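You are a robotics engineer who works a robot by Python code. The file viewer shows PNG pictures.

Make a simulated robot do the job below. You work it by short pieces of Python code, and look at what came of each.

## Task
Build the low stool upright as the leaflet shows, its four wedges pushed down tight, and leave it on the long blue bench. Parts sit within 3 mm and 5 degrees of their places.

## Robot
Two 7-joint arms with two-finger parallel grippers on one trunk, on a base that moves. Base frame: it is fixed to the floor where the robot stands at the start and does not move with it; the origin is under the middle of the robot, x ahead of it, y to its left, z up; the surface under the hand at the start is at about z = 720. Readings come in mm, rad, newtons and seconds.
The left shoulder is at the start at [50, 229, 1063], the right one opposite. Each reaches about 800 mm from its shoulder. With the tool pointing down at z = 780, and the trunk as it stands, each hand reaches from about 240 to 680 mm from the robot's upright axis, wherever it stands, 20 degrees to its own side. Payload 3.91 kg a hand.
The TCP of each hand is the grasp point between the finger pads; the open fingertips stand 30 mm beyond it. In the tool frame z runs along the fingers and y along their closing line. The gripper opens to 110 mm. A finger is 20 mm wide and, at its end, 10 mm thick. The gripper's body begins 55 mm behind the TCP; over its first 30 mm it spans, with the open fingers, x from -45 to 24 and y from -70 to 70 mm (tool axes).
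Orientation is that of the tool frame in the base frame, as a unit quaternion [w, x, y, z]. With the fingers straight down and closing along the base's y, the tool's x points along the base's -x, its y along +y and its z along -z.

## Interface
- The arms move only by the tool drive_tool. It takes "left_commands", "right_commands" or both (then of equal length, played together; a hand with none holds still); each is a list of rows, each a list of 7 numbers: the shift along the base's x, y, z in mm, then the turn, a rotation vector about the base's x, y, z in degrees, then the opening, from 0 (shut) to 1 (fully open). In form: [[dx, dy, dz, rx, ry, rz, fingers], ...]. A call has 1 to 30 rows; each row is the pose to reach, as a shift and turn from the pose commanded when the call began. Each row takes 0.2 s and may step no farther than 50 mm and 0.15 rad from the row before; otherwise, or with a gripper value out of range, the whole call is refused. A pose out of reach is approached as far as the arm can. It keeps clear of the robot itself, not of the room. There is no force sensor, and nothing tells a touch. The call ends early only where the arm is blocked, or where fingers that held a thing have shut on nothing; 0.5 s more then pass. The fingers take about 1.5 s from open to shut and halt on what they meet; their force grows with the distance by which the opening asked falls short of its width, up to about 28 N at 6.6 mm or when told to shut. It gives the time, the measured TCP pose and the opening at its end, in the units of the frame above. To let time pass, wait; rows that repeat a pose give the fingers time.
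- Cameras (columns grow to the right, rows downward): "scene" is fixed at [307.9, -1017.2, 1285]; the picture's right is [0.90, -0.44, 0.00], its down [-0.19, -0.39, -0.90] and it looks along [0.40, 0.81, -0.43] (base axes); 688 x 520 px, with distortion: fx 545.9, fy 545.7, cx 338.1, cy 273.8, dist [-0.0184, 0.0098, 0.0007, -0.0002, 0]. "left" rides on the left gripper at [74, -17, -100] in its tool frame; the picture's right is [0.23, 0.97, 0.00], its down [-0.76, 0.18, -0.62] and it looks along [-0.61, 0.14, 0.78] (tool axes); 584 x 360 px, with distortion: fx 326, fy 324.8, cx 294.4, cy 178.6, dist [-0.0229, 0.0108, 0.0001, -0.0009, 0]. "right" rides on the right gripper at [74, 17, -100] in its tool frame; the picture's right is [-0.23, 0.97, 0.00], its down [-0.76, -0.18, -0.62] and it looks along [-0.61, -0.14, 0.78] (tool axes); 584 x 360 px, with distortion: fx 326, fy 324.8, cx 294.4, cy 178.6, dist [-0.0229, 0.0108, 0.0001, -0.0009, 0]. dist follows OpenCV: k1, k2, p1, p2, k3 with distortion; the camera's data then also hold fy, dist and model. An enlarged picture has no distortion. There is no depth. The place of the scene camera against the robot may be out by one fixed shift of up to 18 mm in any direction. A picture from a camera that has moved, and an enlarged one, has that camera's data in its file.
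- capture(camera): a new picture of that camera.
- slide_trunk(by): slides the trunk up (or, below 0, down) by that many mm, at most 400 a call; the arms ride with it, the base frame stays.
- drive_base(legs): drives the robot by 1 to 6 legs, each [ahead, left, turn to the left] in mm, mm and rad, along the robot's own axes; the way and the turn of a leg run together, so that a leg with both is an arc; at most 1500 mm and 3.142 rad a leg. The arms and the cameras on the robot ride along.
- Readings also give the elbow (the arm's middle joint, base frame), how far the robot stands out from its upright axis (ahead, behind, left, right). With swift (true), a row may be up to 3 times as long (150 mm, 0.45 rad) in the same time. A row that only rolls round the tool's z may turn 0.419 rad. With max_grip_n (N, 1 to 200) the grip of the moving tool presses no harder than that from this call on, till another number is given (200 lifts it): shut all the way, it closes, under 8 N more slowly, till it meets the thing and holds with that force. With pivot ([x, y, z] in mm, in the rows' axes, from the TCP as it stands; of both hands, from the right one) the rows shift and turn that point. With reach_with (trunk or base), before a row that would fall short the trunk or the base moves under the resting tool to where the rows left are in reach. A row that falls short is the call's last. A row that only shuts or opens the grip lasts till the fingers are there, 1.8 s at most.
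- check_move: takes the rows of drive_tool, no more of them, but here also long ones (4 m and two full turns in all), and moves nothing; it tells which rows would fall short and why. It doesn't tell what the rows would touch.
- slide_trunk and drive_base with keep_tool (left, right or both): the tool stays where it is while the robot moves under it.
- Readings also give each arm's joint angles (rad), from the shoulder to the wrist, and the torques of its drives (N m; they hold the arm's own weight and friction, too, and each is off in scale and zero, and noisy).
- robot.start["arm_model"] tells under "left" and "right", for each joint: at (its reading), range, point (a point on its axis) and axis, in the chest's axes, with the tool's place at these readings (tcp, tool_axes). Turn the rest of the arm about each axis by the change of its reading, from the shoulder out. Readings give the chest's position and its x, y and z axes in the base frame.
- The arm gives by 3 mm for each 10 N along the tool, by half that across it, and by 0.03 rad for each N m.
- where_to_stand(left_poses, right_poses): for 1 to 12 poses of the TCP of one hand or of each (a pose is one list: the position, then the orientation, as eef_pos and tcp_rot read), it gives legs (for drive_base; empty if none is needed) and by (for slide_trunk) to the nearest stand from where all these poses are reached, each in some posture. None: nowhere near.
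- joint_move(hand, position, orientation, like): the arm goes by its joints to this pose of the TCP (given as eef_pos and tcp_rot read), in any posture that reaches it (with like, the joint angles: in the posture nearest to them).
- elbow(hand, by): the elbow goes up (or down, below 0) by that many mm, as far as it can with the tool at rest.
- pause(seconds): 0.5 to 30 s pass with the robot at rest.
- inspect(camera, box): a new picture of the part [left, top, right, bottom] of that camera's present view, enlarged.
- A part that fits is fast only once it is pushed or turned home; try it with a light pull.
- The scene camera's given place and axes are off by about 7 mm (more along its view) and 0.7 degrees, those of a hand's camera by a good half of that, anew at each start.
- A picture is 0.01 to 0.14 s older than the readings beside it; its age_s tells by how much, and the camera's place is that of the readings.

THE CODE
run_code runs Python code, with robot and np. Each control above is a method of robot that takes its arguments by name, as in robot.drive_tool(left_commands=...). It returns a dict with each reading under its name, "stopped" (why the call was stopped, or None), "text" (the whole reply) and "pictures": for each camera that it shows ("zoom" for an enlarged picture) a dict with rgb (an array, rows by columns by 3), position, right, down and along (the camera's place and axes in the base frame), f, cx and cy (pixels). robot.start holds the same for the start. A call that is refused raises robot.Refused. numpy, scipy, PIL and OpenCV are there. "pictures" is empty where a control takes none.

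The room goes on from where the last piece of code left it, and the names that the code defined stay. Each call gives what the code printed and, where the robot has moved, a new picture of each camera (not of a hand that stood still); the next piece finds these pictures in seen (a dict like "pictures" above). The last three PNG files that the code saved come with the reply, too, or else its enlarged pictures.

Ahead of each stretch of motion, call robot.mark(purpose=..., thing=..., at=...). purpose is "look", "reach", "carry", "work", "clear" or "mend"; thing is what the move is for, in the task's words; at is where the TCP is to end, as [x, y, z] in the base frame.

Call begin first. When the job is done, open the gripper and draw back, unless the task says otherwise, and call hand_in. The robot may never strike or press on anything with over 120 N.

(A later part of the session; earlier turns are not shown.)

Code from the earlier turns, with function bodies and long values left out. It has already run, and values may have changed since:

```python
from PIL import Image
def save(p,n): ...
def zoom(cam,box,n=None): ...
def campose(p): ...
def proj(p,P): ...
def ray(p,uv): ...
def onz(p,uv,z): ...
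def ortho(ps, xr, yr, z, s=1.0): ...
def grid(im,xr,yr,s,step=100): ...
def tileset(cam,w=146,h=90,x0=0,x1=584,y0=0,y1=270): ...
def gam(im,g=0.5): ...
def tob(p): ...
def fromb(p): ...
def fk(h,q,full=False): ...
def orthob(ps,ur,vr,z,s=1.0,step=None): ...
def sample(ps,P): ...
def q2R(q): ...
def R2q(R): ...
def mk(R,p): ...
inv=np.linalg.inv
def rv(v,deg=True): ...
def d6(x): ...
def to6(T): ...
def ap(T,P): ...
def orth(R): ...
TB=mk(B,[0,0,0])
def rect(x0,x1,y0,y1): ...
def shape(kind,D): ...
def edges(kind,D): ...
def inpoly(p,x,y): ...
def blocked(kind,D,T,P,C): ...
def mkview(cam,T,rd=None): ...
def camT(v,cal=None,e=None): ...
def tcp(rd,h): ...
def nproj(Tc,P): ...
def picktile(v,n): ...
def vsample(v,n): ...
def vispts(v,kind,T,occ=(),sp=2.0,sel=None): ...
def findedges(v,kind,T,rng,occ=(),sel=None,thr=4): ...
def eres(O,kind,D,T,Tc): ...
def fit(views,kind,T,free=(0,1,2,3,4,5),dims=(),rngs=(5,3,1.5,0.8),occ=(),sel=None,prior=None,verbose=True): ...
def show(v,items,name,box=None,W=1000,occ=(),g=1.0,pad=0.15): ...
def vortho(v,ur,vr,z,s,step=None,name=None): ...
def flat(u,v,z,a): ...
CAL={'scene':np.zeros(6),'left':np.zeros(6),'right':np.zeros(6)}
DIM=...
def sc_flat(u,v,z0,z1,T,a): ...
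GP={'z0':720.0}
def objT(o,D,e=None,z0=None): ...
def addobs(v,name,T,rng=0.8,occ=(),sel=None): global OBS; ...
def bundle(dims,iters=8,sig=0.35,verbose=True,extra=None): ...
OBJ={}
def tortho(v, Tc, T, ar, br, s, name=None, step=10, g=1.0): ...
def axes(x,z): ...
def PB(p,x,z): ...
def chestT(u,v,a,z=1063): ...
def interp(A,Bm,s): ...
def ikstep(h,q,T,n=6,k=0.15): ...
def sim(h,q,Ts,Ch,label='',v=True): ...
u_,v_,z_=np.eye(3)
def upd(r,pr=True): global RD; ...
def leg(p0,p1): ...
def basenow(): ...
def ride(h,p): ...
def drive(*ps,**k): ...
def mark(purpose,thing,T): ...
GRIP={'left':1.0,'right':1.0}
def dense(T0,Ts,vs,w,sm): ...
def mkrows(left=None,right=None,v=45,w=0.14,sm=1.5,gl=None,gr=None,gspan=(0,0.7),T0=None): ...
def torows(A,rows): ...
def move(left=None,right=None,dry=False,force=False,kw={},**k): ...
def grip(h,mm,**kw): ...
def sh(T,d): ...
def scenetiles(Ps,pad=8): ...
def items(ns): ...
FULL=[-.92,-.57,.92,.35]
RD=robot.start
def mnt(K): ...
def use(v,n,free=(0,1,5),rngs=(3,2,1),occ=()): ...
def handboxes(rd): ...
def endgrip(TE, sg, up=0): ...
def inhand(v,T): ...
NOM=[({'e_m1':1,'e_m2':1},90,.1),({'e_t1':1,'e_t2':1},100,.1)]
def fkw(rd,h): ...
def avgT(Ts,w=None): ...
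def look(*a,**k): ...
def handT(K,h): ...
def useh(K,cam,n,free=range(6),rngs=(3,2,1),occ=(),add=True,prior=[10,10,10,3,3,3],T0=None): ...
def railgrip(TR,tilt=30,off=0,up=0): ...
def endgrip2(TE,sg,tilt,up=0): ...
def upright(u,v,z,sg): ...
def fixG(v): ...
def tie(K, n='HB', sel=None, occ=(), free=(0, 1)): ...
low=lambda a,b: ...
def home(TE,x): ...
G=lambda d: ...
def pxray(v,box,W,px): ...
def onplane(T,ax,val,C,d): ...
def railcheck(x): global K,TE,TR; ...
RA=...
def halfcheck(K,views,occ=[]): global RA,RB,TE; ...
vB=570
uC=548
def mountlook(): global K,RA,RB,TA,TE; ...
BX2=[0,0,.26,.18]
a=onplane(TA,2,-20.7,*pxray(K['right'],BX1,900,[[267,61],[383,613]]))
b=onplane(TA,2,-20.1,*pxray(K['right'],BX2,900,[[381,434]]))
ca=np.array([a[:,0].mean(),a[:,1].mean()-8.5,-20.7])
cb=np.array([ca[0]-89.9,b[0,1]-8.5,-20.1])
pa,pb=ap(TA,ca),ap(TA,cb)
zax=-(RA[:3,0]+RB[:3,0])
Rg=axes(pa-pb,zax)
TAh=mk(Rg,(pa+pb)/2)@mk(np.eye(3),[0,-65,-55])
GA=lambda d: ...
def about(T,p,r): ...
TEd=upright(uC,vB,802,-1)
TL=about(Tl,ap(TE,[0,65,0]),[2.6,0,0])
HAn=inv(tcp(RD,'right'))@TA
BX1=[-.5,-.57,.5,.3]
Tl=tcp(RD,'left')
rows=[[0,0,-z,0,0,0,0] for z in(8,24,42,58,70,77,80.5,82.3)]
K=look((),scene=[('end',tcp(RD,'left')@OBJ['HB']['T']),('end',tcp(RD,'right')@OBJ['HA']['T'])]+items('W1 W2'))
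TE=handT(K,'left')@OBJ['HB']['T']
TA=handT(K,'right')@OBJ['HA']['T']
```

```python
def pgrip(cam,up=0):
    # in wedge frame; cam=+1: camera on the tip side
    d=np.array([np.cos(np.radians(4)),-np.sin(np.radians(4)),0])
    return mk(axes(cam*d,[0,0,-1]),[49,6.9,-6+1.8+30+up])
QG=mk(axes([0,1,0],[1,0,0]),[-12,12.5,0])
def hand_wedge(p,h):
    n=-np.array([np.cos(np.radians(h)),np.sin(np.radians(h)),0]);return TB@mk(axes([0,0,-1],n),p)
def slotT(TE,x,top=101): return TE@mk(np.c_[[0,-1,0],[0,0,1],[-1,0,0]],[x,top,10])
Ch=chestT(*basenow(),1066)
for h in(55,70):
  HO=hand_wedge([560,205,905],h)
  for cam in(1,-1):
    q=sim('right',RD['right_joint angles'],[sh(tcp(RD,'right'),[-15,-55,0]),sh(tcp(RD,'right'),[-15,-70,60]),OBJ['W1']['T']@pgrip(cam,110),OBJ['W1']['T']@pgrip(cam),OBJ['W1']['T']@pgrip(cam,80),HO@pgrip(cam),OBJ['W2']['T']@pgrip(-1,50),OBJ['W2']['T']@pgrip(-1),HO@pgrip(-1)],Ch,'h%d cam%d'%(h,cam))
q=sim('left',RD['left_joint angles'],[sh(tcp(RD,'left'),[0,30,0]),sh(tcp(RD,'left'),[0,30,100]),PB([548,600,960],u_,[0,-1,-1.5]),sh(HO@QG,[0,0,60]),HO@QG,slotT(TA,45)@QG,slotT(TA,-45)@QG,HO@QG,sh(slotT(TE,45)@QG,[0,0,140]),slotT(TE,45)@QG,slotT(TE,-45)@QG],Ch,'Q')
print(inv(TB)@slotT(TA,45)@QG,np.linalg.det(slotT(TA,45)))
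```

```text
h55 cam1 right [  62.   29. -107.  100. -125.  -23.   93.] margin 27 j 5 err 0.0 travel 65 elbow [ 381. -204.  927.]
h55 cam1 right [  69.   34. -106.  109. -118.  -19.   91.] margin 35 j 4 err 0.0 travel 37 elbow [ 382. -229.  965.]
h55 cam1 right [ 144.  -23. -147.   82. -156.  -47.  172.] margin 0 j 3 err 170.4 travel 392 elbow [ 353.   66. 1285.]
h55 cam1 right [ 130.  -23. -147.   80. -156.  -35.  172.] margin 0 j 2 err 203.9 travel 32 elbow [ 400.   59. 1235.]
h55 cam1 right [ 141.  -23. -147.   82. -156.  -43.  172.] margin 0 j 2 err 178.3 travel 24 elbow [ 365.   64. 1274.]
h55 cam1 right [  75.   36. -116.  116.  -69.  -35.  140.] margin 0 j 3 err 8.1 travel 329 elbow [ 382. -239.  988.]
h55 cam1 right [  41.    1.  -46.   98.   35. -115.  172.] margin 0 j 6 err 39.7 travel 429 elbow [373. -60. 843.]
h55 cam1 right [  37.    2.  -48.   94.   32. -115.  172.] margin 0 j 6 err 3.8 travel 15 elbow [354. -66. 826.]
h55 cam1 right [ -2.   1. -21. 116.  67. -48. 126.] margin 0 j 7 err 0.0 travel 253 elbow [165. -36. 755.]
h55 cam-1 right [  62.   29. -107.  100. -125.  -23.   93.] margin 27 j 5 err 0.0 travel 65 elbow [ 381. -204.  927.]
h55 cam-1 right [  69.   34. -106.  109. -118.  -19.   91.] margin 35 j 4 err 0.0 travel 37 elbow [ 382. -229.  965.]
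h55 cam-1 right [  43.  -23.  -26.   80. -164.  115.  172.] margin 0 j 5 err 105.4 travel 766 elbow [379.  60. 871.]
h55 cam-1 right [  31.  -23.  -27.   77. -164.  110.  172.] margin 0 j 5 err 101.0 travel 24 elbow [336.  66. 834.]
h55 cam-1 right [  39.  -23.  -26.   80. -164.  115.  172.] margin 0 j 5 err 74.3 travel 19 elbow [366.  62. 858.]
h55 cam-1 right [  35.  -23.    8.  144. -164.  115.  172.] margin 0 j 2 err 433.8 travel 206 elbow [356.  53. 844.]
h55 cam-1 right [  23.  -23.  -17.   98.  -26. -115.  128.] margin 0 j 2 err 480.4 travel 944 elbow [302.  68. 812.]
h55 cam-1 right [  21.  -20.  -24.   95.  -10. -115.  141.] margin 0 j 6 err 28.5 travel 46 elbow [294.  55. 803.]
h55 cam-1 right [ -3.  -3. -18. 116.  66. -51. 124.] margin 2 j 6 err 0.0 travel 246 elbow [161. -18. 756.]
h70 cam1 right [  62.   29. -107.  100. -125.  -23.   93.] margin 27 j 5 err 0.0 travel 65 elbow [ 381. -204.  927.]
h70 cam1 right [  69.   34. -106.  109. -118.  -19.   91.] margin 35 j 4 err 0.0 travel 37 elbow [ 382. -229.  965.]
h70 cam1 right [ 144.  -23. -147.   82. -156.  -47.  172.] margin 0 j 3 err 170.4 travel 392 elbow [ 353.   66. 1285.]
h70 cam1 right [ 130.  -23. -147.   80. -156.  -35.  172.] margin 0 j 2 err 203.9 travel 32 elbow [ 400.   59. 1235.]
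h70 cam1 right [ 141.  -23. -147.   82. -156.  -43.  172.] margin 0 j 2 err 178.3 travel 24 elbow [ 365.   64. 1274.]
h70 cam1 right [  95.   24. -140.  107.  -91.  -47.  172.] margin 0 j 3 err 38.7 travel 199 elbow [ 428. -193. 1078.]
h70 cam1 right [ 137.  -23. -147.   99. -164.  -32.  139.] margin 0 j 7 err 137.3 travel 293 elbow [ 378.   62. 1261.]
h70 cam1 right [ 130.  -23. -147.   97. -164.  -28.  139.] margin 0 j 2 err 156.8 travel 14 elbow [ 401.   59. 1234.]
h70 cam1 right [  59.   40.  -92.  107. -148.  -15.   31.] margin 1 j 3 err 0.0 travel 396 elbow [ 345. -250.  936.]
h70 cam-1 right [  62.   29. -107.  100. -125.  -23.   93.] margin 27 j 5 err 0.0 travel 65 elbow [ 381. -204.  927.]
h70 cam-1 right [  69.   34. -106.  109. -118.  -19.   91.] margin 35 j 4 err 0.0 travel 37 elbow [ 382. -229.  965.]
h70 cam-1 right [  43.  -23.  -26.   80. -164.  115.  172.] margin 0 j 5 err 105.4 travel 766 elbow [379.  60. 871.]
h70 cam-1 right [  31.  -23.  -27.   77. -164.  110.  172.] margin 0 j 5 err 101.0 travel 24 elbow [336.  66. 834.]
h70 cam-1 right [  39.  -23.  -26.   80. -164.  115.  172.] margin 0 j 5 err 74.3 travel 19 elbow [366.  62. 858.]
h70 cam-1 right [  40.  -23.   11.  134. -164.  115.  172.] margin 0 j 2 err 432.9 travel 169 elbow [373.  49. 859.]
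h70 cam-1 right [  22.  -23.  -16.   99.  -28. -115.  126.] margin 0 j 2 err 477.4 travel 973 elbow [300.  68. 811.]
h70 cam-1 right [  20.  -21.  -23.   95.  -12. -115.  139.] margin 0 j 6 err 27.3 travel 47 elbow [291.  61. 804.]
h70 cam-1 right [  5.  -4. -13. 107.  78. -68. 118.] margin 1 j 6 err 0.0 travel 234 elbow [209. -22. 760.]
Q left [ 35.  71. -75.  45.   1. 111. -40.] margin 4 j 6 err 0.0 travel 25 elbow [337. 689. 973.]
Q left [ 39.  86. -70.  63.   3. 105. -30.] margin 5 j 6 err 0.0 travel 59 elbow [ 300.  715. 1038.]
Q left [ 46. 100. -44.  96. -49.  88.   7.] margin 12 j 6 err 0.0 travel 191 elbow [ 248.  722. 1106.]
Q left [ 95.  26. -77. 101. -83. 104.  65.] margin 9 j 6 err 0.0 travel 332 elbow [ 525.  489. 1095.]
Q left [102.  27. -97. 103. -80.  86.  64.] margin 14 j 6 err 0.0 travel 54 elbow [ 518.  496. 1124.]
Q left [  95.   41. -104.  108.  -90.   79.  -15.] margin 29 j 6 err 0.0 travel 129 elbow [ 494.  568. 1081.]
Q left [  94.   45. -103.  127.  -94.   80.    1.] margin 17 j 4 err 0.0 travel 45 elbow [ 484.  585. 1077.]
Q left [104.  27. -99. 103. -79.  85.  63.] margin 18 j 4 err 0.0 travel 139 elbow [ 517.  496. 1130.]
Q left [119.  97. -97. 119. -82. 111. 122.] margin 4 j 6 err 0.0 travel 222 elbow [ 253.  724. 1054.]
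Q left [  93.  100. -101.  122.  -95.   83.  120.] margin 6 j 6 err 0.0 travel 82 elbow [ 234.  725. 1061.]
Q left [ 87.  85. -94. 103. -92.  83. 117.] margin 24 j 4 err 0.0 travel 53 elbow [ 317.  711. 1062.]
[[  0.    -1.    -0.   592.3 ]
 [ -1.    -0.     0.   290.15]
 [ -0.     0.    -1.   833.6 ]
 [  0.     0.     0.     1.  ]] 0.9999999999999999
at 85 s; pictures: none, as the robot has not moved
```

```python
def hand_wedge(p,h,pit=35):
    a=np.array([np.cos(np.radians(h)),np.sin(np.radians(h)),0]);s,c=np.sin(np.radians(pit)),np.cos(np.radians(pit))
    return TB@mk(axes(-a*s-z_*c,-a*c+z_*s),p)
def ik(h,T,q0,Ch):
    q=np.radians(q0)
    for i in range(6): q,e=ikstep(h,q,inv(Ch)@T)
    return q
def jpath(h,q0,q1,Ch,n=6): return [Ch@mk(orth(fk(h,q0+(q1-q0)*s)[1]),fk(h,q0+(q1-q0)*s)[0]) for s in np.linspace(0,1,n+1)[1:-1]]
Tr_=tcp(RD,'right');Tl=tcp(RD,'left')
r0=[sh(Tr_,[-8,-30,0]),sh(Tr_,[-14,-52,25]),sh(Tr_,[-17,-70,70])]
q0=sim('right',RD['right_joint angles'],r0,Ch,'back')
Tg=OBJ['W1']['T']@pgrip(1);q1=ik('right',sh(Tg,[0,-15,90]),[90,10,-95,80,-90,85,70],Ch)
jp=jpath('right',q0,q1,Ch);print([tob(T[:3,3]).round() for T in jp])
HO1=hand_wedge([590,185,915],105);HO2=hand_wedge([590,185,915],75)
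q=sim('right',q0,jp+[sh(Tg,[0,-15,90]),Tg,sh(Tg,[0,0,60]),HO1@pgrip(1),OBJ['W2']['T']@pgrip(-1,50),OBJ['W2']['T']@pgrip(-1),HO2@pgrip(-1)],Ch,'P')
l0=[sh(Tl,[0,27,0]),sh(Tl,[0,32,60]),sh(Tl,[0,25,175]),PB([580,420,1000],u_,[0,-1,-1]),HO1@QG@d6([0,0,-55,0,0,0])]
q=sim('left',RD['left_joint angles'],l0+[HO1@QG,sh(slotT(TA,45)@QG,[0,-5,60]),slotT(TA,45)@QG,HO2@QG,slotT(TA,-45)@QG],Ch,'Q')
move(left=l0,right=r0+jp+[sh(Tg,[0,-15,90])],dry=True)
```

```text
back right [  60.   24. -105.   97. -124.  -22.   92.] margin 27 j 5 err 0.0 travel 55 elbow [ 389. -184.  918.]
back right [  65.   29. -107.  103. -119.  -22.   89.] margin 40 j 3 err 0.0 travel 26 elbow [ 388. -208.  942.]
back right [  70.   34. -106.  111. -115.  -18.   89.] margin 33 j 4 err 0.0 travel 27 elbow [ 382. -232.  970.]
[array([561., 232., 835.]), array([591., 234., 811.]), array([612., 228., 800.]), array([621., 217., 801.]), array([620., 203., 815.])]
P right [  74.   29. -104.  105. -109.   -1.   85.] margin 34 j 4 err 0.0 travel 43 elbow [ 404. -209.  982.]
P right [  75.   24. -101.   99. -106.   17.   81.] margin 39 j 4 err 0.0 travel 42 elbow [ 421. -185.  988.]
P right [  78.   18.  -99.   93. -103.   34.   79.] margin 41 j 2 err 0.0 travel 39 elbow [ 437. -159. 1002.]
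P right [ 82.  13. -98.  87. -99.  51.  76.] margin 36 j 2 err 0.0 travel 40 elbow [ 451. -131. 1021.]
P right [ 86.   7. -97.  81. -94.  68.  72.] margin 30 j 2 err 0.0 travel 41 elbow [ 461. -103. 1042.]
P right [ 91.   2. -98.  76. -87.  83.  69.] margin 25 j 2 err 0.0 travel 43 elbow [ 467.  -73. 1070.]
P right [  82.   -3. -102.   68.  -94.   76.   68.] margin 20 j 2 err 0.0 travel 40 elbow [ 465.  -48. 1017.]
P right [ 87.  -1. -98.  72. -91.  82.  69.] margin 20 j 2 err 0.0 travel 25 elbow [ 468.  -57. 1046.]
P right [ 75.  27. -79.  79. -52.  69. 112.] margin 23 j 2 err 0.0 travel 167 elbow [ 415. -199.  997.]
P right [  87.   16. -100.   98.  -94.   80.   19.] margin 25 j 6 err 0.0 travel 247 elbow [ 449. -146. 1046.]
P right [  82.   14. -103.   94.  -99.   75.   19.] margin 36 j 6 err 0.0 travel 22 elbow [ 448. -140. 1021.]
P right [ 72.  40. -80. 108. -82.  41. -23.] margin 36 j 4 err 0.0 travel 172 elbow [ 366. -257.  991.]
Q left [ 35.  72. -75.  46.   1. 110. -40.] margin 5 j 6 err 0.0 travel 22 elbow [336. 690. 975.]
Q left [ 37.  81. -71.  57.   2. 107. -34.] margin 5 j 6 err 0.0 travel 35 elbow [ 314.  708. 1015.]
Q left [ 43.  93. -65.  72.   5. 103. -20.] margin 8 j 6 err 0.0 travel 61 elbow [ 276.  721. 1071.]
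Q left [ 59.  79. -42. 109. -54.  80.  38.] margin 16 j 6 err 0.0 travel 246 elbow [ 336.  704. 1042.]
Q left [ 75.  47. -60. 117. -91.  76.  90.] margin 26 j 4 err 0.0 travel 172 elbow [ 472.  596. 1018.]
Q left [ 74.  43. -68. 114. -97.  70.  91.] margin 28 j 4 err 0.0 travel 29 elbow [ 482.  577. 1007.]
Q left [ 89.  42. -86. 108. -89.  94. -15.] margin 21 j 6 err 0.0 travel 197 elbow [ 494.  568. 1065.]
Q left [ 90.  42. -98. 108. -93.  83. -15.] margin 22 j 6 err 0.0 travel 30 elbow [ 493.  571. 1062.]
Q left [ 90.  40. -87.  99. -67.  65.  48.] margin 32 j 6 err 0.0 travel 132 elbow [ 498.  562. 1066.]
Q left [  92.   45. -101.  127.  -95.   82.    0.] margin 17 j 4 err 0.0 travel 140 elbow [ 483.  586. 1069.]
17 rows; left hand would fall short: row 16 (row 16: the arm would meet the other arm; short by 30.0 mm and 0.052 rad; another posture of the arm reaches the last pose; with reach_with the robot looks for a place from which the rows are in reach)
right hand would fall short: row 15, 16 (row 15: the arm would meet the other arm; short by 5.0 mm and 0.052 rad; another posture of the arm reaches the last pose; with reach_with the robot looks for a place from which the rows are in reach)
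at 85 s; pictures: scene
```

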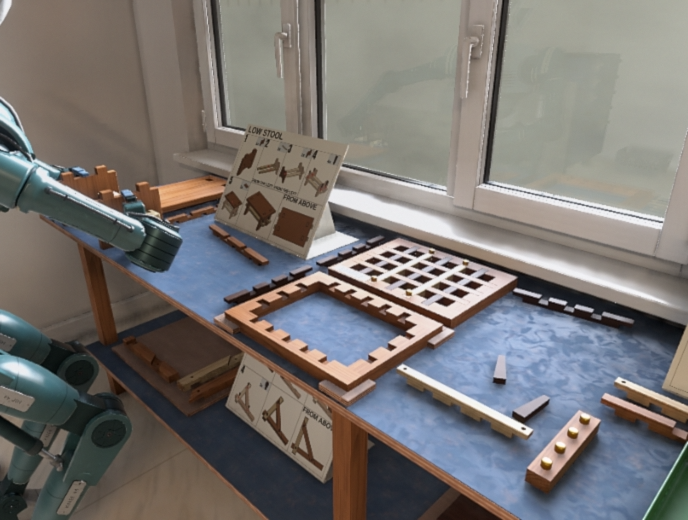

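```python
r0=[sh(Tr_,[-9,-30,0]),sh(Tr_,[-15,-72,22]),sh(Tr_,[-20,-95,90])]
q0=sim('right',RD['right_joint angles'],r0,Ch,'back',v=False)
Tpre=sh(Tg,[0,-25,110]);q1=ik('right',Tpre,[90,10,-95,80,-90,85,70],Ch)
jp=jpath('right',q0,q1,Ch);print([tob(T[:3,3]).round() for T in jp])
TW=TB@mk((inv(TB)@HO1@QG)[:3,:3],[560,420,985])
l0=[sh(Tl,[0,27,0]),sh(Tl,[0,31,60]),sh(Tl,[0,25,180]),TW]
kw=dict(left=l0,right=r0+jp+[Tpre,sh(Tg,[0,0,45])],v={'left':[10,25,45,45],'right':[12,25]+[40]*7+[28]},gl=36,gr=36,gspan=(.35,.85))
move(dry=True,**kw)
```

```text
[array([564., 207., 854.]), array([597., 210., 831.]), array([619., 206., 819.]), array([629., 198., 821.]), array([625., 188., 835.])]
23 rows; right hand would fall short: row 16, 17, 18, 19, 20, 21, 22, 23 (row 16: joint 3, 7 at its end (1 is at the shoulder); short by 8.0 mm and 0.157 rad; another posture of the arm reaches the last pose; with reach_with the robot looks for a place from which the rows are in reach)
at 85 s; pictures: scene
```

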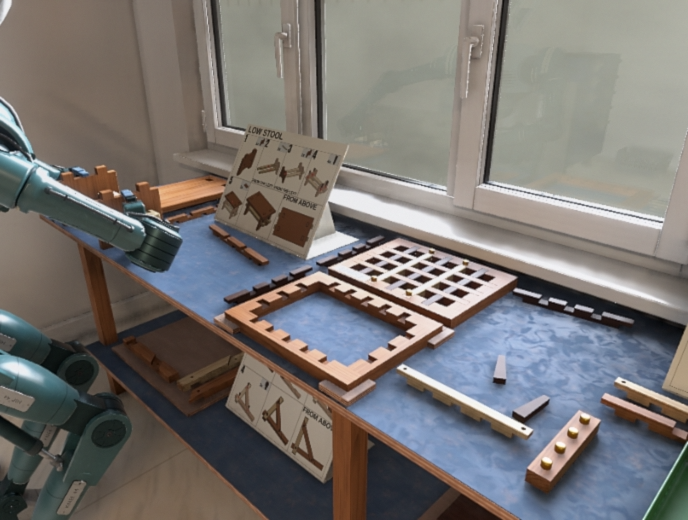

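```python
ikstep.__defaults__=(6,0.02)
def hp(p,h,pit):
    a=np.array([np.cos(np.radians(h)),np.sin(np.radians(h)),0]);s,c=np.sin(np.radians(pit)),np.cos(np.radians(pit))
    return PB(p,[a[1],-a[0],0],a*c-z_*s)
for h1,p1 in((55,10),(50,20),(45,25)):
    R_=[sh(Tr_,[-9,-30,0]),sh(Tr_,[-15,-72,22]),hp([548,200,858],66,3),hp([590,175,865],h1,p1),hp([610,180,855],h1+10,55),sh(Tg,[0,-20,95]),sh(Tg,[0,0,45])]
    sim('right',RD['right_joint angles'],R_,Ch,'P')
    kw=dict(left=l0,right=R_,v={'left':[10,25,45,45],'right':[12,25]+[40]*4+[28]},gl=36,gr=36,gspan=(.35,.85))
    move(dry=True,**kw)
```

```text
P right [  55.   25.  -99.   97. -136.  -18.  100.] margin 26 j 5 err 0.0 travel 22 elbow [ 375. -186.  900.]
P right [  61.   33. -102.  104. -133.  -20.  101.] margin 28 j 5 err 0.0 travel 28 elbow [ 367. -224.  930.]
P right [  51.   37.  -84.  112. -125.   -2.   90.] margin 31 j 5 err 0.0 travel 76 elbow [ 335. -239.  907.]
P right [  37.   33.  -61.  113. -134.   20.   93.] margin 30 j 5 err 0.0 travel 80 elbow [ 304. -217.  858.]
P right [  67.   22.  -72.   99. -109.   66.   89.] margin 31 j 4 err 0.0 travel 144 elbow [ 416. -175.  959.]
P right [ 82.   3. -85.  76. -99.  93.  69.] margin 22 j 6 err 0.0 travel 125 elbow [ 464.  -78. 1025.]
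P right [  79.   -1.  -90.   71. -101.   87.   68.] margin 22 j 2 err 0.0 travel 25 elbow [ 462.  -57. 1006.]
22 rows; every row is in reach
P right [  55.   25.  -99.   97. -136.  -18.  100.] margin 26 j 5 err 0.0 travel 22 elbow [ 375. -186.  900.]
P right [  61.   33. -102.  104. -133.  -20.  101.] margin 28 j 5 err 0.0 travel 28 elbow [ 367. -224.  930.]
P right [  51.   37.  -84.  112. -125.   -2.   90.] margin 31 j 5 err 0.0 travel 76 elbow [ 335. -239.  907.]
P right [  36.   29.  -56.  117. -144.   39.  102.] margin 20 j 5 err 0.0 travel 131 elbow [ 310. -199.  848.]
P right [  61.   20.  -65.  101. -117.   72.   93.] margin 22 j 5 err 0.0 travel 129 elbow [ 408. -163.  930.]
P right [  78.    2.  -79.   76. -104.   97.   68.] margin 18 j 6 err 0.0 travel 135 elbow [ 461.  -75. 1005.]
P right [  75.   -1.  -85.   71. -106.   90.   67.] margin 18 j 6 err 0.0 travel 25 elbow [459. -56. 990.]
23 rows; every row is in reach
P right [  55.   25.  -99.   97. -136.  -18.  100.] margin 26 j 5 err 0.0 travel 22 elbow [ 375. -186.  900.]
P right [  61.   33. -102.  104. -133.  -20.  101.] margin 28 j 5 err 0.0 travel 28 elbow [ 367. -224.  930.]
P right [  51.   37.  -84.  112. -125.   -2.   90.] margin 31 j 5 err 0.0 travel 76 elbow [ 335. -239.  907.]
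P right [  35.   25.  -54.  119. -150.   51.  107.] margin 14 j 5 err 0.0 travel 166 elbow [ 313. -180.  837.]
P right [  57.   17.  -61.  102. -124.   77.   97.] margin 16 j 5 err 0.0 travel 115 elbow [ 401. -151.  908.]
P right [  75.    2.  -75.   76. -108.  100.   67.] margin 15 j 6 err 0.0 travel 144 elbow [458. -71. 991.]
P right [  73.   -1.  -81.   71. -109.   93.   67.] margin 15 j 6 err 0.0 travel 24 elbow [456. -54. 979.]
23 rows; every row is in reach
at 85 s; pictures: scene
```

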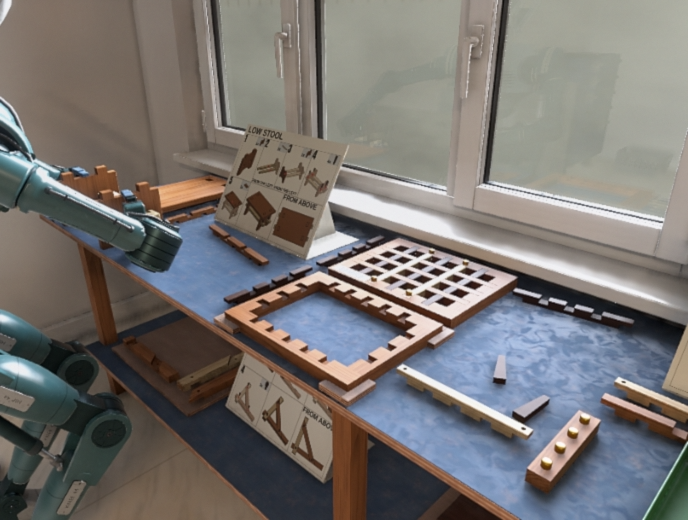

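```python
R_=[sh(Tr_,[-9,-30,0]),sh(Tr_,[-15,-72,22]),hp([548,200,858],66,3),hp([590,175,865],55,10),hp([610,180,855],65,55),sh(Tg,[0,-20,95]),sh(Tg,[0,0,45])]
mark('clear','stool frame',l0[2])
upd(robot.drive_tool(left_commands=[[0,0,0,0,0,0,1]],right_commands=[[0,0,0,0,0,0,1]]));GRIP.update(left=1.0,right=1.0)
if min(RD['left_grip_width'],RD['right_grip_width'])>108:
    mark('reach','first wedge',Tg)
    dl=tcp(RD,'left')@inv(Tl);dr=tcp(RD,'right')@inv(Tr_)
    move(left=[dl@T for T in l0[:3]]+l0[3:],right=[dr@T for T in R_[:2]]+R_[2:],v={'left':[10,25,45,45],'right':[12,25]+[40]*4+[28]},gl=36,gr=36,gspan=(.35,.85))
    OBJ['FA']=dict(kind='end',T=upright(547.3,312.5,720,1),free=(0,2,3,4),on='stand');OBJ['FB']=dict(kind='end',T=upright(547.3,572.5,720,-1),free=(0,2,3,4),on='stand')
    def frame(): return items('FA FB')+[('rail',home(OBJ['FB']['T'],x)) for x in(-45,45)]
    K=look(scene=frame())
    show(K['left'],frame(),'a.png',box=FULL,W=1200);show(K['right'],frame()+items('W1 W2'),'b.png',box=FULL,W=1200);show(K['scene'],frame(),'c.png',g=.8);
```

```text
t 85.8 stopped None base [141.71 195.31] -8.3 chest z 1066.4 out [466.0, 295.0, 681.0, 375.0]
  left [548.24 593.02 798.  ] x [1.0, 0.008, 0.0] z [0.008, -1.0, 0.006] w 110.1 q [ 36.  74. -76.  56.   2. 103. -41.] tq [8.11, 7.07, 4.01, -1.91, 0.96, 0.84, 0.01] elb [329. 697. 986.]
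  right [538.51 289.24 796.1 ] x [0.964, -0.266, 0.0] z [0.266, 0.964, 0.004] w 110.2 q [  54.   20.  -96.   92. -139.  -16.  102.] tq [8.09, -1.01, 5.28, 3.04, 0.06, -0.82, -0.1] elb [ 382. -158.  884.]
22 rows; every row is in reach
t 90.6 stopped None base [141.71 195.31] -8.3 chest z 1065.2 out [565.0, 295.0, 601.0, 295.0]
  left [560.59 418.49 985.1 ] x [0.966, 0.259, 0.006] z [0.154, -0.555, -0.818] w 35.8 q [ 52.  84. -34. 121. -67.  76.  60.] tq [7.52, 4.11, 5.1, -1.57, 0.46, -0.82, -0.07] elb [ 314.  712. 1052.]
  right [611.46 205.31 797.6 ] x [0.998, -0.067, -0.0] z [-0.0, -0.002, -1.0] w 35.9 q [ 83.  -1. -95.  71. -95.  83.  68.] tq [11.12, -0.28, 5.28, 0.51, -0.05, -0.14, -0.01] elb [ 469.  -53. 1024.]
left [  73.66  -17.54 -100.87] [ 0.05  0.02 -0.01]
right [ 72.57  17.91 -98.48] [-0.2  -0.17  0.03]
at 91 s; pictures: scene, right, left, a.png, b.png, c.png
```

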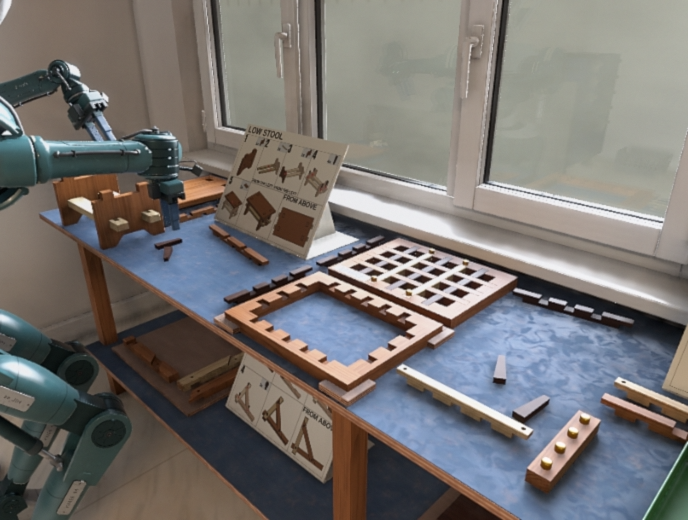

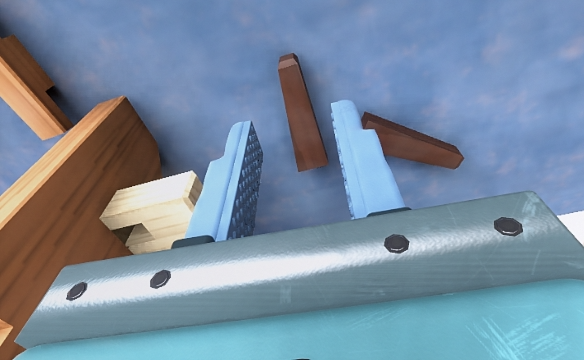

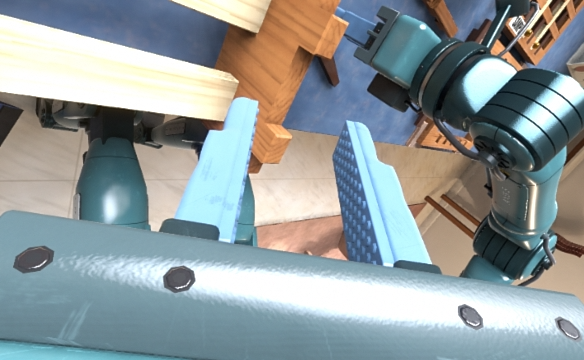

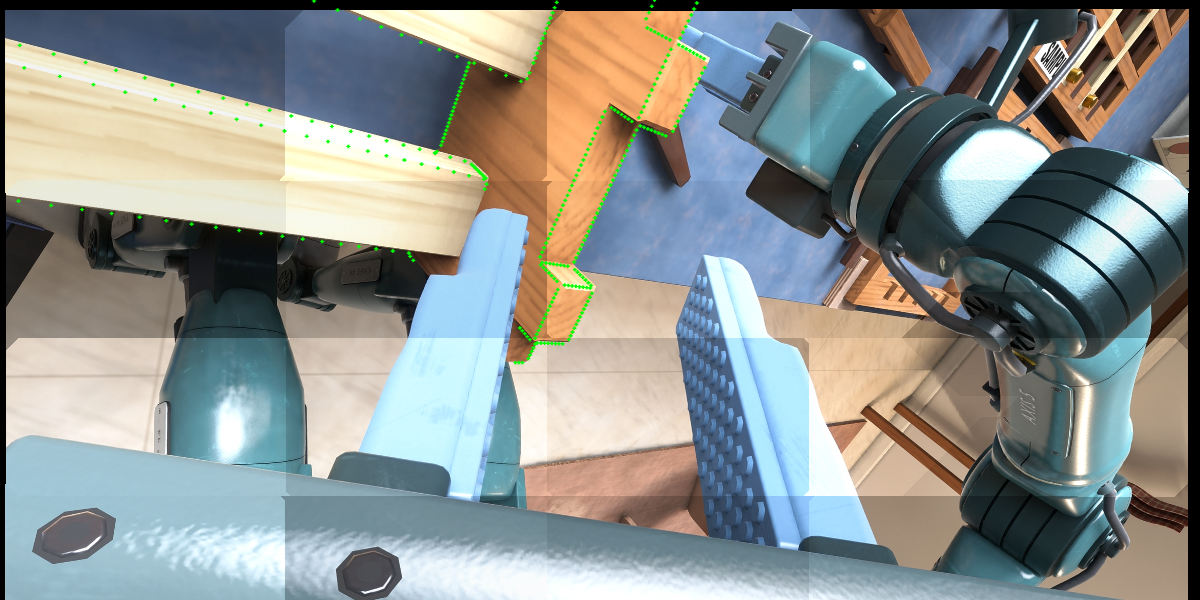

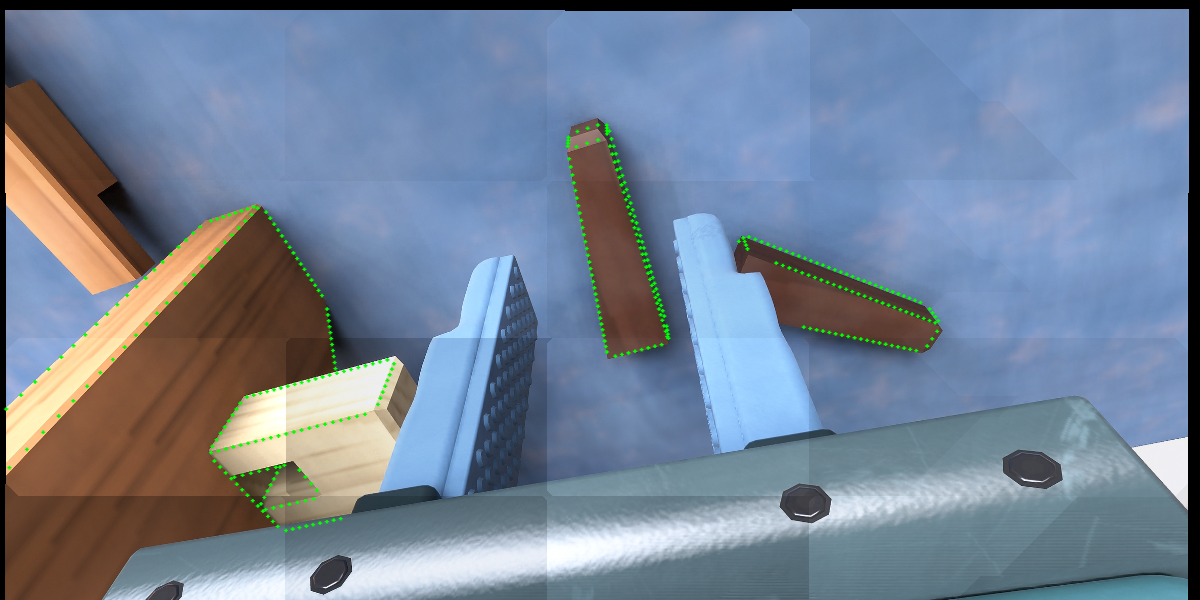

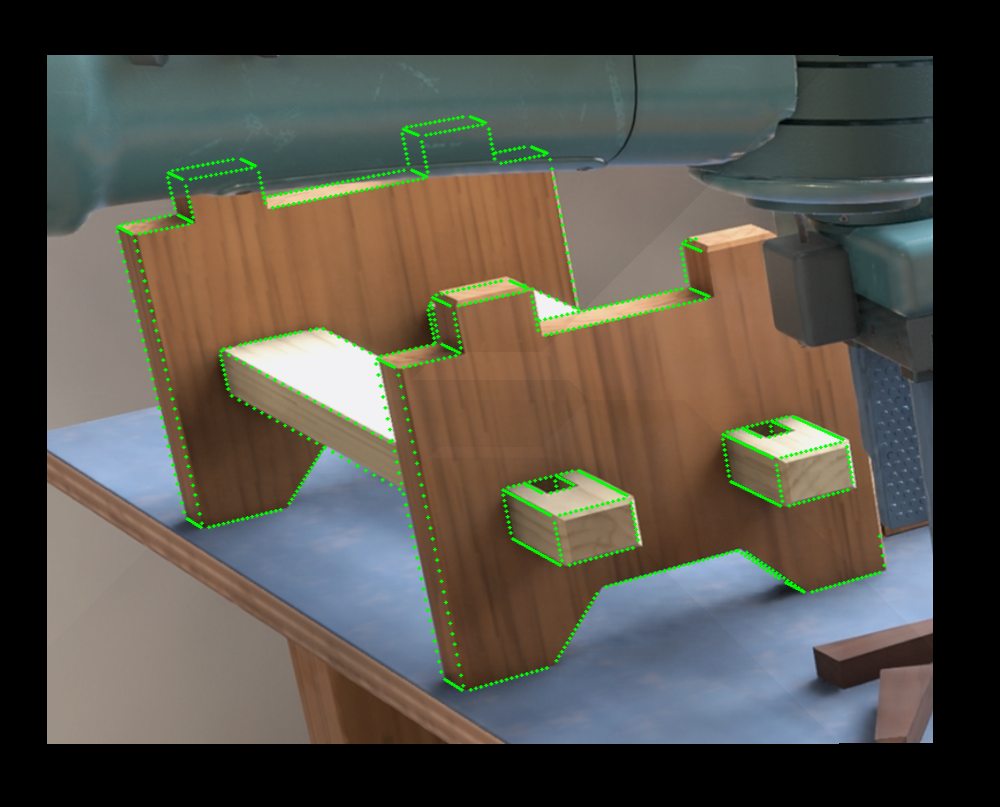

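```python
K13=K
F=frame()
for c in('left','right','scene'): use(K[c],'FA',free=range(6),rngs=(2,1),occ=F[2:])
T=use(K['right'],'W1',rngs=(2,1));use(K['right'],'W2',rngs=(2,1))
bundle(list(DIM),iters=4,extra=NOM,verbose=False);print(CAL,GP,to6(inv(upright(547.3,312.5,720,1))@OBJ['FA']['T']),K['left']['e'],K['right']['e'])
T=fit([K['right']],'wedge',OBJ['W1']['T'],free=(0,1,5),rngs=(1,.6))
Tg=tcp(RD,'right')@inhand(K['right'],T)@pgrip(1);print(tob(Tg[:3,3]))
move(right=[sh(Tg,[0,0,8]),Tg],v=[20,8],sm=1)
grip('right',0)
mark('carry','first wedge',HO1@pgrip(1))
Tn=tcp(RD,'right')
move(left=[HO1@QG@d6([0,0,-42,0,0,0])],right=[sh(Tn,[0,0,20]),sh(Tn,[0,-35,90]),HO1@pgrip(1)],v={'left':20,'right':[9,30,35]})
```

```text
left FA shift [ 1.46  0.43 -0.41  0.16  0.19  0.1 ]
right FA shift [ 0.65  2.53 -0.26  1.37 -1.22 -0.43]
scene FA shift [ 1.34 -0.12 -1.08  0.45 -0.2   0.08]
right W1 shift [-0.63  0.31  0.    0.    0.    0.03]
right W2 shift [-0.16 -0.61  0.    0.    0.   -0.04]
{'scene': array([ 2.78, 11.43,  3.41,  0.14, -0.1 ,  0.38]), 'left': array([-2.04, -0.77,  7.48, -0.07,  0.13, -0.19]), 'right': array([-0.56,  2.25, -5.91,  0.15,  0.23,  0.13])} {'z0': np.float64(720.0431940338314), 'pd': 0.7, 'pz': 30.0} [ 0.6   0.04 -0.29  0.32 -0.04 -0.  ] [ 0.13  0.35  0.37 -0.01 -0.05  0.03] [-0.01 -0.3  -0.39 -0.02  0.01  0.01]
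wedge [('right', 114, 0.02)] b [560.19 197.64 726.02   0.     0.     0.23] {}
[609.43 204.86 751.76]
4 rows; every row is in reach
t 91.8 stopped None base [141.71 195.31] -8.3 chest z 1065.2 out [563.0, 295.0, 601.0, 295.0]
  left [560.53 418.62 985.  ] x [0.966, 0.259, 0.005] z [0.154, -0.556, -0.817] w 35.8 q [ 52.  84. -34. 121. -67.  76.  60.] tq [7.52, 3.99, 5.32, -1.71, 0.34, -0.69, -0.04] elb [ 310.  711. 1050.]
  right [608.07 204.68 751.3 ] x [0.998, -0.067, 0.0] z [0.0, 0.0, -1.0] w 35.9 q [ 78.  -2. -98.  68. -98.  79.  68.] tq [11.17, -0.43, 5.12, 0.24, -0.08, -0.14, 0.03] elb [459. -53. 998.]
t 92.6 stopped None base [141.71 195.31] -8.3 chest z 1065.2 out [563.0, 295.0, 601.0, 295.0]
  left [560.56 418.71 985.  ] x [0.966, 0.259, 0.005] z [0.154, -0.556, -0.817] w 35.8 q [ 52.  84. -34. 121. -67.  76.  60.] tq [7.62, 3.65, 5.56, -1.9, 0.31, -0.68, -0.04] elb [ 310.  711. 1050.]
  right [608.07 204.68 751.2 ] x [0.998, -0.067, 0.0] z [0.0, 0.0, -1.0] w 13.7 q [ 78.  -2. -98.  68. -98.  79.  68.] tq [11.37, -1.03, 5.12, 0.17, -0.05, -0.1, -0.1] elb [459. -53. 998.]
18 rows; every row is in reach
t 96.6 stopped None base [141.71 195.31] -8.3 chest z 1065.2 out [589.0, 295.0, 495.0, 416.0]
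  left [593.6  218.87 959.3 ] x [0.966, 0.259, -0.001] z [0.147, -0.553, -0.82] w 35.8 q [ 66.  42. -51. 116. -97.  83.  89.] tq [13.42, 0.79, 5.64, 0.37, -0.03, -0.83, -0.02] elb [475. 578. 978.]
  right [610.27 139.83 890.6 ] x [0.081, -0.573, -0.816] z [-0.216, 0.789, -0.575] w 13.7 q [ 71.  25. -72.  78. -58.  73. 114.] tq [11.98, 0.16, 5.55, 1.62, 0.5, -0.33, -0.11] elb [ 413. -191.  974.]
at 97 s; pictures: scene, right, left
```

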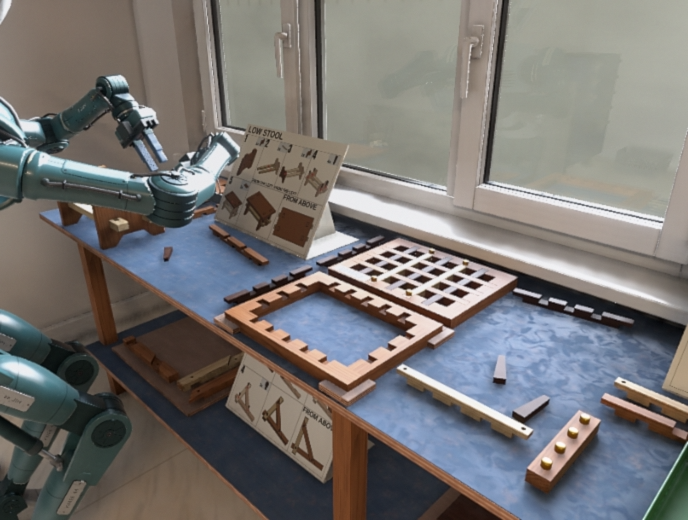

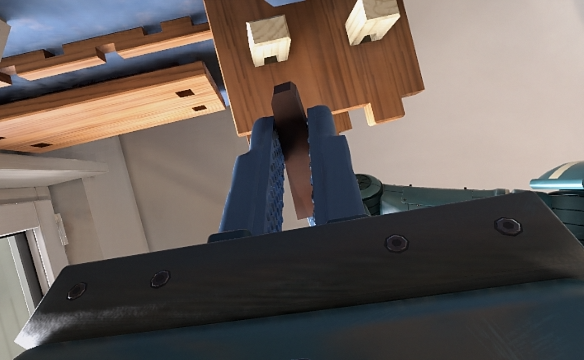

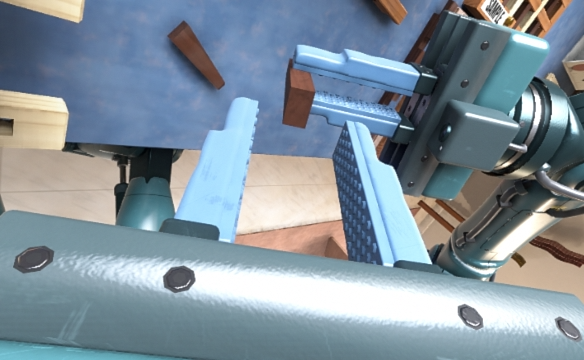

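```python
def offerlook(cam):
    global K,TWd
    K=look();T0=handT(K,'right')@inv(pgrip(cam))
    T1=fit([K['right']],'wedge',T0,rngs=(2,1,.6),prior=[2,1,1,1,1.5,4],verbose=False);print('in right',to6(inv(T0)@T1))
    TWd=fit([K['left']],'wedge',T1,rngs=(2.5,1.5,1,.6),prior=[1.5,3,3,1,.7,.7],verbose=False);print('from left',to6(inv(T1)@TWd))
    rel=inhand(K['left'],TWd)@QG;print('rel',to6(rel))
    a=show(K['left'],[('wedge',TWd)],None,W=600,g=.7,pad=.4);b=show(K['right'],[('wedge',T1)],None,W=600,g=.7,pad=.3)
    H=max(a.shape[0],b.shape[0]);Image.fromarray(np.hstack([np.pad(i,((0,H-i.shape[0]),(0,0),(0,0))) for i in(a,b)])).save('a.png')
    return tcp(RD,'left')@rel
Tq=offerlook(1)
move(left=[Tq],v=14,dry=True)
```

```text
left [  73.74  -17.18 -100.17] [ 0.03 -0.17  0.02]
right [  73.72   17.94 -100.  ] [-0.02 -0.06 -0.05]
in right [ 0.02 -0.07 -0.04 -0.04 -0.04  0.22]
from left [-0.06  0.11 -0.15 -0.08 -0.14  0.03]
rel [ 1.01  0.73 41.25 -0.46  0.28 -0.35]
5 rows; every row is in reach
at 97 s; pictures: scene, a.png
```

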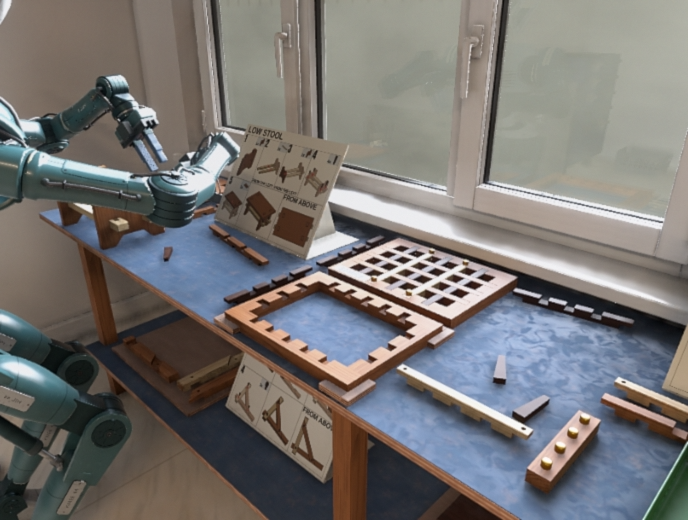

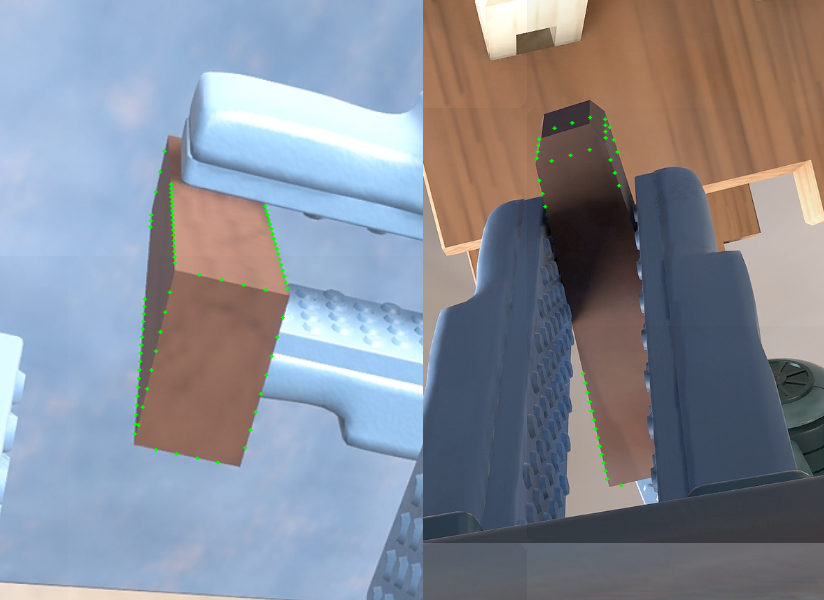

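```python
def take(name,Tq):
    mark('reach',name,Tq)
    move(left=[Tq],v=14,sm=1.3)
    grip('left',0)
    assert 10<RD['left_grip_width']<13
    mark('clear',name,tcp(RD,'right')@d6([0,0,-40,0,0,0]))
    grip('right',36)
take('first wedge',Tq)
Tn=tcp(RD,'right');Tl=tcp(RD,'left')
S=slotT(OBJ['FA']['T'],45,153)@d6([0,3,0,0,0,0])@QG
mark('carry','first wedge',slotT(OBJ['FA']['T'],45)@QG)
Tw=sh(OBJ['W2']['T']@pgrip(-1),[0,-95,70])
move(left=[Tl@d6([0,-6,-14,0,0,0]),sh(S,[0,-35,30]),sh(S,[0,0,8]),S],right=[Tn@d6([0,0,-45,0,0,0]),Tw],v={'left':[6,35,16,6],'right':[25,35]})
def slotlook(n,x,refit=True):
    global K,TF,TWd,HW
    T0=OBJ[n]['T'];K=look(('left',),scene=[('wedge',slotT(T0,x,150)),('wedge',slotT(T0,x))])
    TWd=handT(K,'left')@HW;R0=home(T0,x)
    TF=fit([K['left']],'end',T0,free=(0,2,3),rngs=(2,1,.6),prior=[2,2,2,.3,.2,.2],occ=[('wedge',TWd),('rail',R0),('rail',home(T0,-x))],verbose=False)
    TRl=fit([K['left']],'rail',home(TF,x),free=(0,1),rngs=(1.5,1,.5),prior=[.5,1,1,1,1,1],occ=[('wedge',TWd),('end',TF)],sel=lambda a,b:min(a[0],b[0])>119 and max(a[0],b[0])>130 and min(a[2],b[2])>0,verbose=False)
    T1=fit([K['left']],'wedge',TWd,rngs=(2,1,.5),prior=[1,1,.3,.3,.3,2],occ=[('rail',TRl)],verbose=False)
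    print('end',to6(inv(T0)@TF),'rail',to6(inv(home(TF,x))@TRl)[:2],'wedge in hand',to6(inv(TWd)@T1));TWd=T1;HW=inv(handT(K,'left'))@TWd
    TF=TF@d6([to6(inv(home(TF,x))@TRl)[1],0,0,0,0,0])
    print('wedge vs home',to6(inv(slotT(TF,x))@TWd),'tip',ap(inv(TF)@TWd,[70.7,0,0])-[x,75,10])
    it=[('wedge',TWd),('end',TF),('rail',TRl)]
    show(K['left'],it,'a.png',box=[-.45,-.57,.4,.25],W=900,g=.7)
    n_=nproj(camT(K['scene']),ap(TF,[x,95,20]));show(K['scene'],it,'b.png',box=[*(n_-.05),*(n_+.05)],W=600,g=.7)
HW=inv(QG);slotlook('FA',45)
```

```text
5 rows; every row is in reach
t 98.1 stopped None base [141.71 195.31] -8.3 chest z 1065.2 out [590.0, 295.0, 480.0, 415.0]
  left [600.23 195.75 925.5 ] x [0.965, 0.262, -0.004] z [0.148, -0.558, -0.817] w 35.8 q [  63.   39.  -54.  114. -103.   79.   89.] tq [14.19, 0.21, 5.13, 0.64, -0.12, -0.71, -0.03] elb [480. 560. 962.]
  right [610.5  139.86 890.5 ] x [0.083, -0.575, -0.814] z [-0.215, 0.787, -0.577] w 13.7 q [ 71.  25. -72.  78. -59.  73. 114.] tq [11.69, -0.01, 5.7, 1.41, 0.57, -0.28, -0.1] elb [ 413. -191.  975.]
t 98.8 stopped None base [141.71 195.31] -8.3 chest z 1065.2 out [590.0, 295.0, 480.0, 415.0]
  left [600.2  195.65 925.5 ] x [0.965, 0.263, -0.003] z [0.15, -0.56, -0.815] w 10.8 q [  63.   39.  -54.  114. -103.   79.   89.] tq [13.71, 0.78, 5.54, 0.5, -0.1, -0.71, -0.05] elb [480. 560. 962.]
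  right [610.53 139.96 890.4 ] x [0.083, -0.575, -0.814] z [-0.215, 0.787, -0.577] w 13.7 q [ 71.  25. -72.  78. -59.  73. 114.] tq [11.89, 0.2, 5.64, 1.75, 0.57, -0.26, -0.06] elb [ 413. -191.  975.]
t 99.6 stopped None base [141.71 195.31] -8.3 chest z 1065.2 out [590.0, 295.0, 480.0, 415.0]
  left [600.23 195.75 925.4 ] x [0.964, 0.265, -0.004] z [0.15, -0.559, -0.815] w 10.8 q [  63.   39.  -54.  114. -103.   79.   89.] tq [13.74, 0.41, 5.37, 0.72, -0.06, -0.77, 0.0] elb [480. 560. 962.]
  right [610.53 139.96 890.4 ] x [0.083, -0.575, -0.814] z [-0.215, 0.787, -0.577] w 35.6 q [ 71.  25. -72.  78. -59.  73. 114.] tq [11.77, -0.33, 5.82, 1.2, 0.53, -0.3, 0.0] elb [ 413. -191.  975.]
22 rows; every row is in reach
t 104.6 stopped None base [141.71 195.31] -8.3 chest z 1064.2 out [499.0, 295.0, 480.0, 435.0]
  left [593.68 285.47 885.5 ] x [-0.001, -1.0, -0.007] z [-0.0, 0.007, -1.0] w 10.8 q [ 83.  41. -80. 108. -93.  98. -16.] tq [14.56, -0.58, 5.97, -0.87, -0.02, 0.02, 0.01] elb [ 497.  565. 1039.]
  right [548.93  37.53 820.6 ] x [0.569, 0.822, -0.004] z [-0.003, -0.003, -1.0] w 35.6 q [  77.   32.  -84.  105. -101.   92.    9.] tq [10.51, -0.18, 5.48, 0.56, -0.07, -0.02, -0.03] elb [ 402. -223. 1008.]
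left [  73.55  -18.87 -100.74] [-0.02 -0.15  0.07]
right [ 73.04  15.95 -98.64] [-0.12  0.07  0.01]
end [ 0.27 -0.   -0.21  0.    0.    0.  ] rail [-0.35  0.39] wedge in hand [-0.02  0.48 -0.   -0.    0.01  0.28]
wedge vs home [-53.45   4.24  -0.9    0.05   0.04   0.18] tip [0.94 8.75 4.47]
at 105 s; pictures: scene, right, left, a.png, b.png
```

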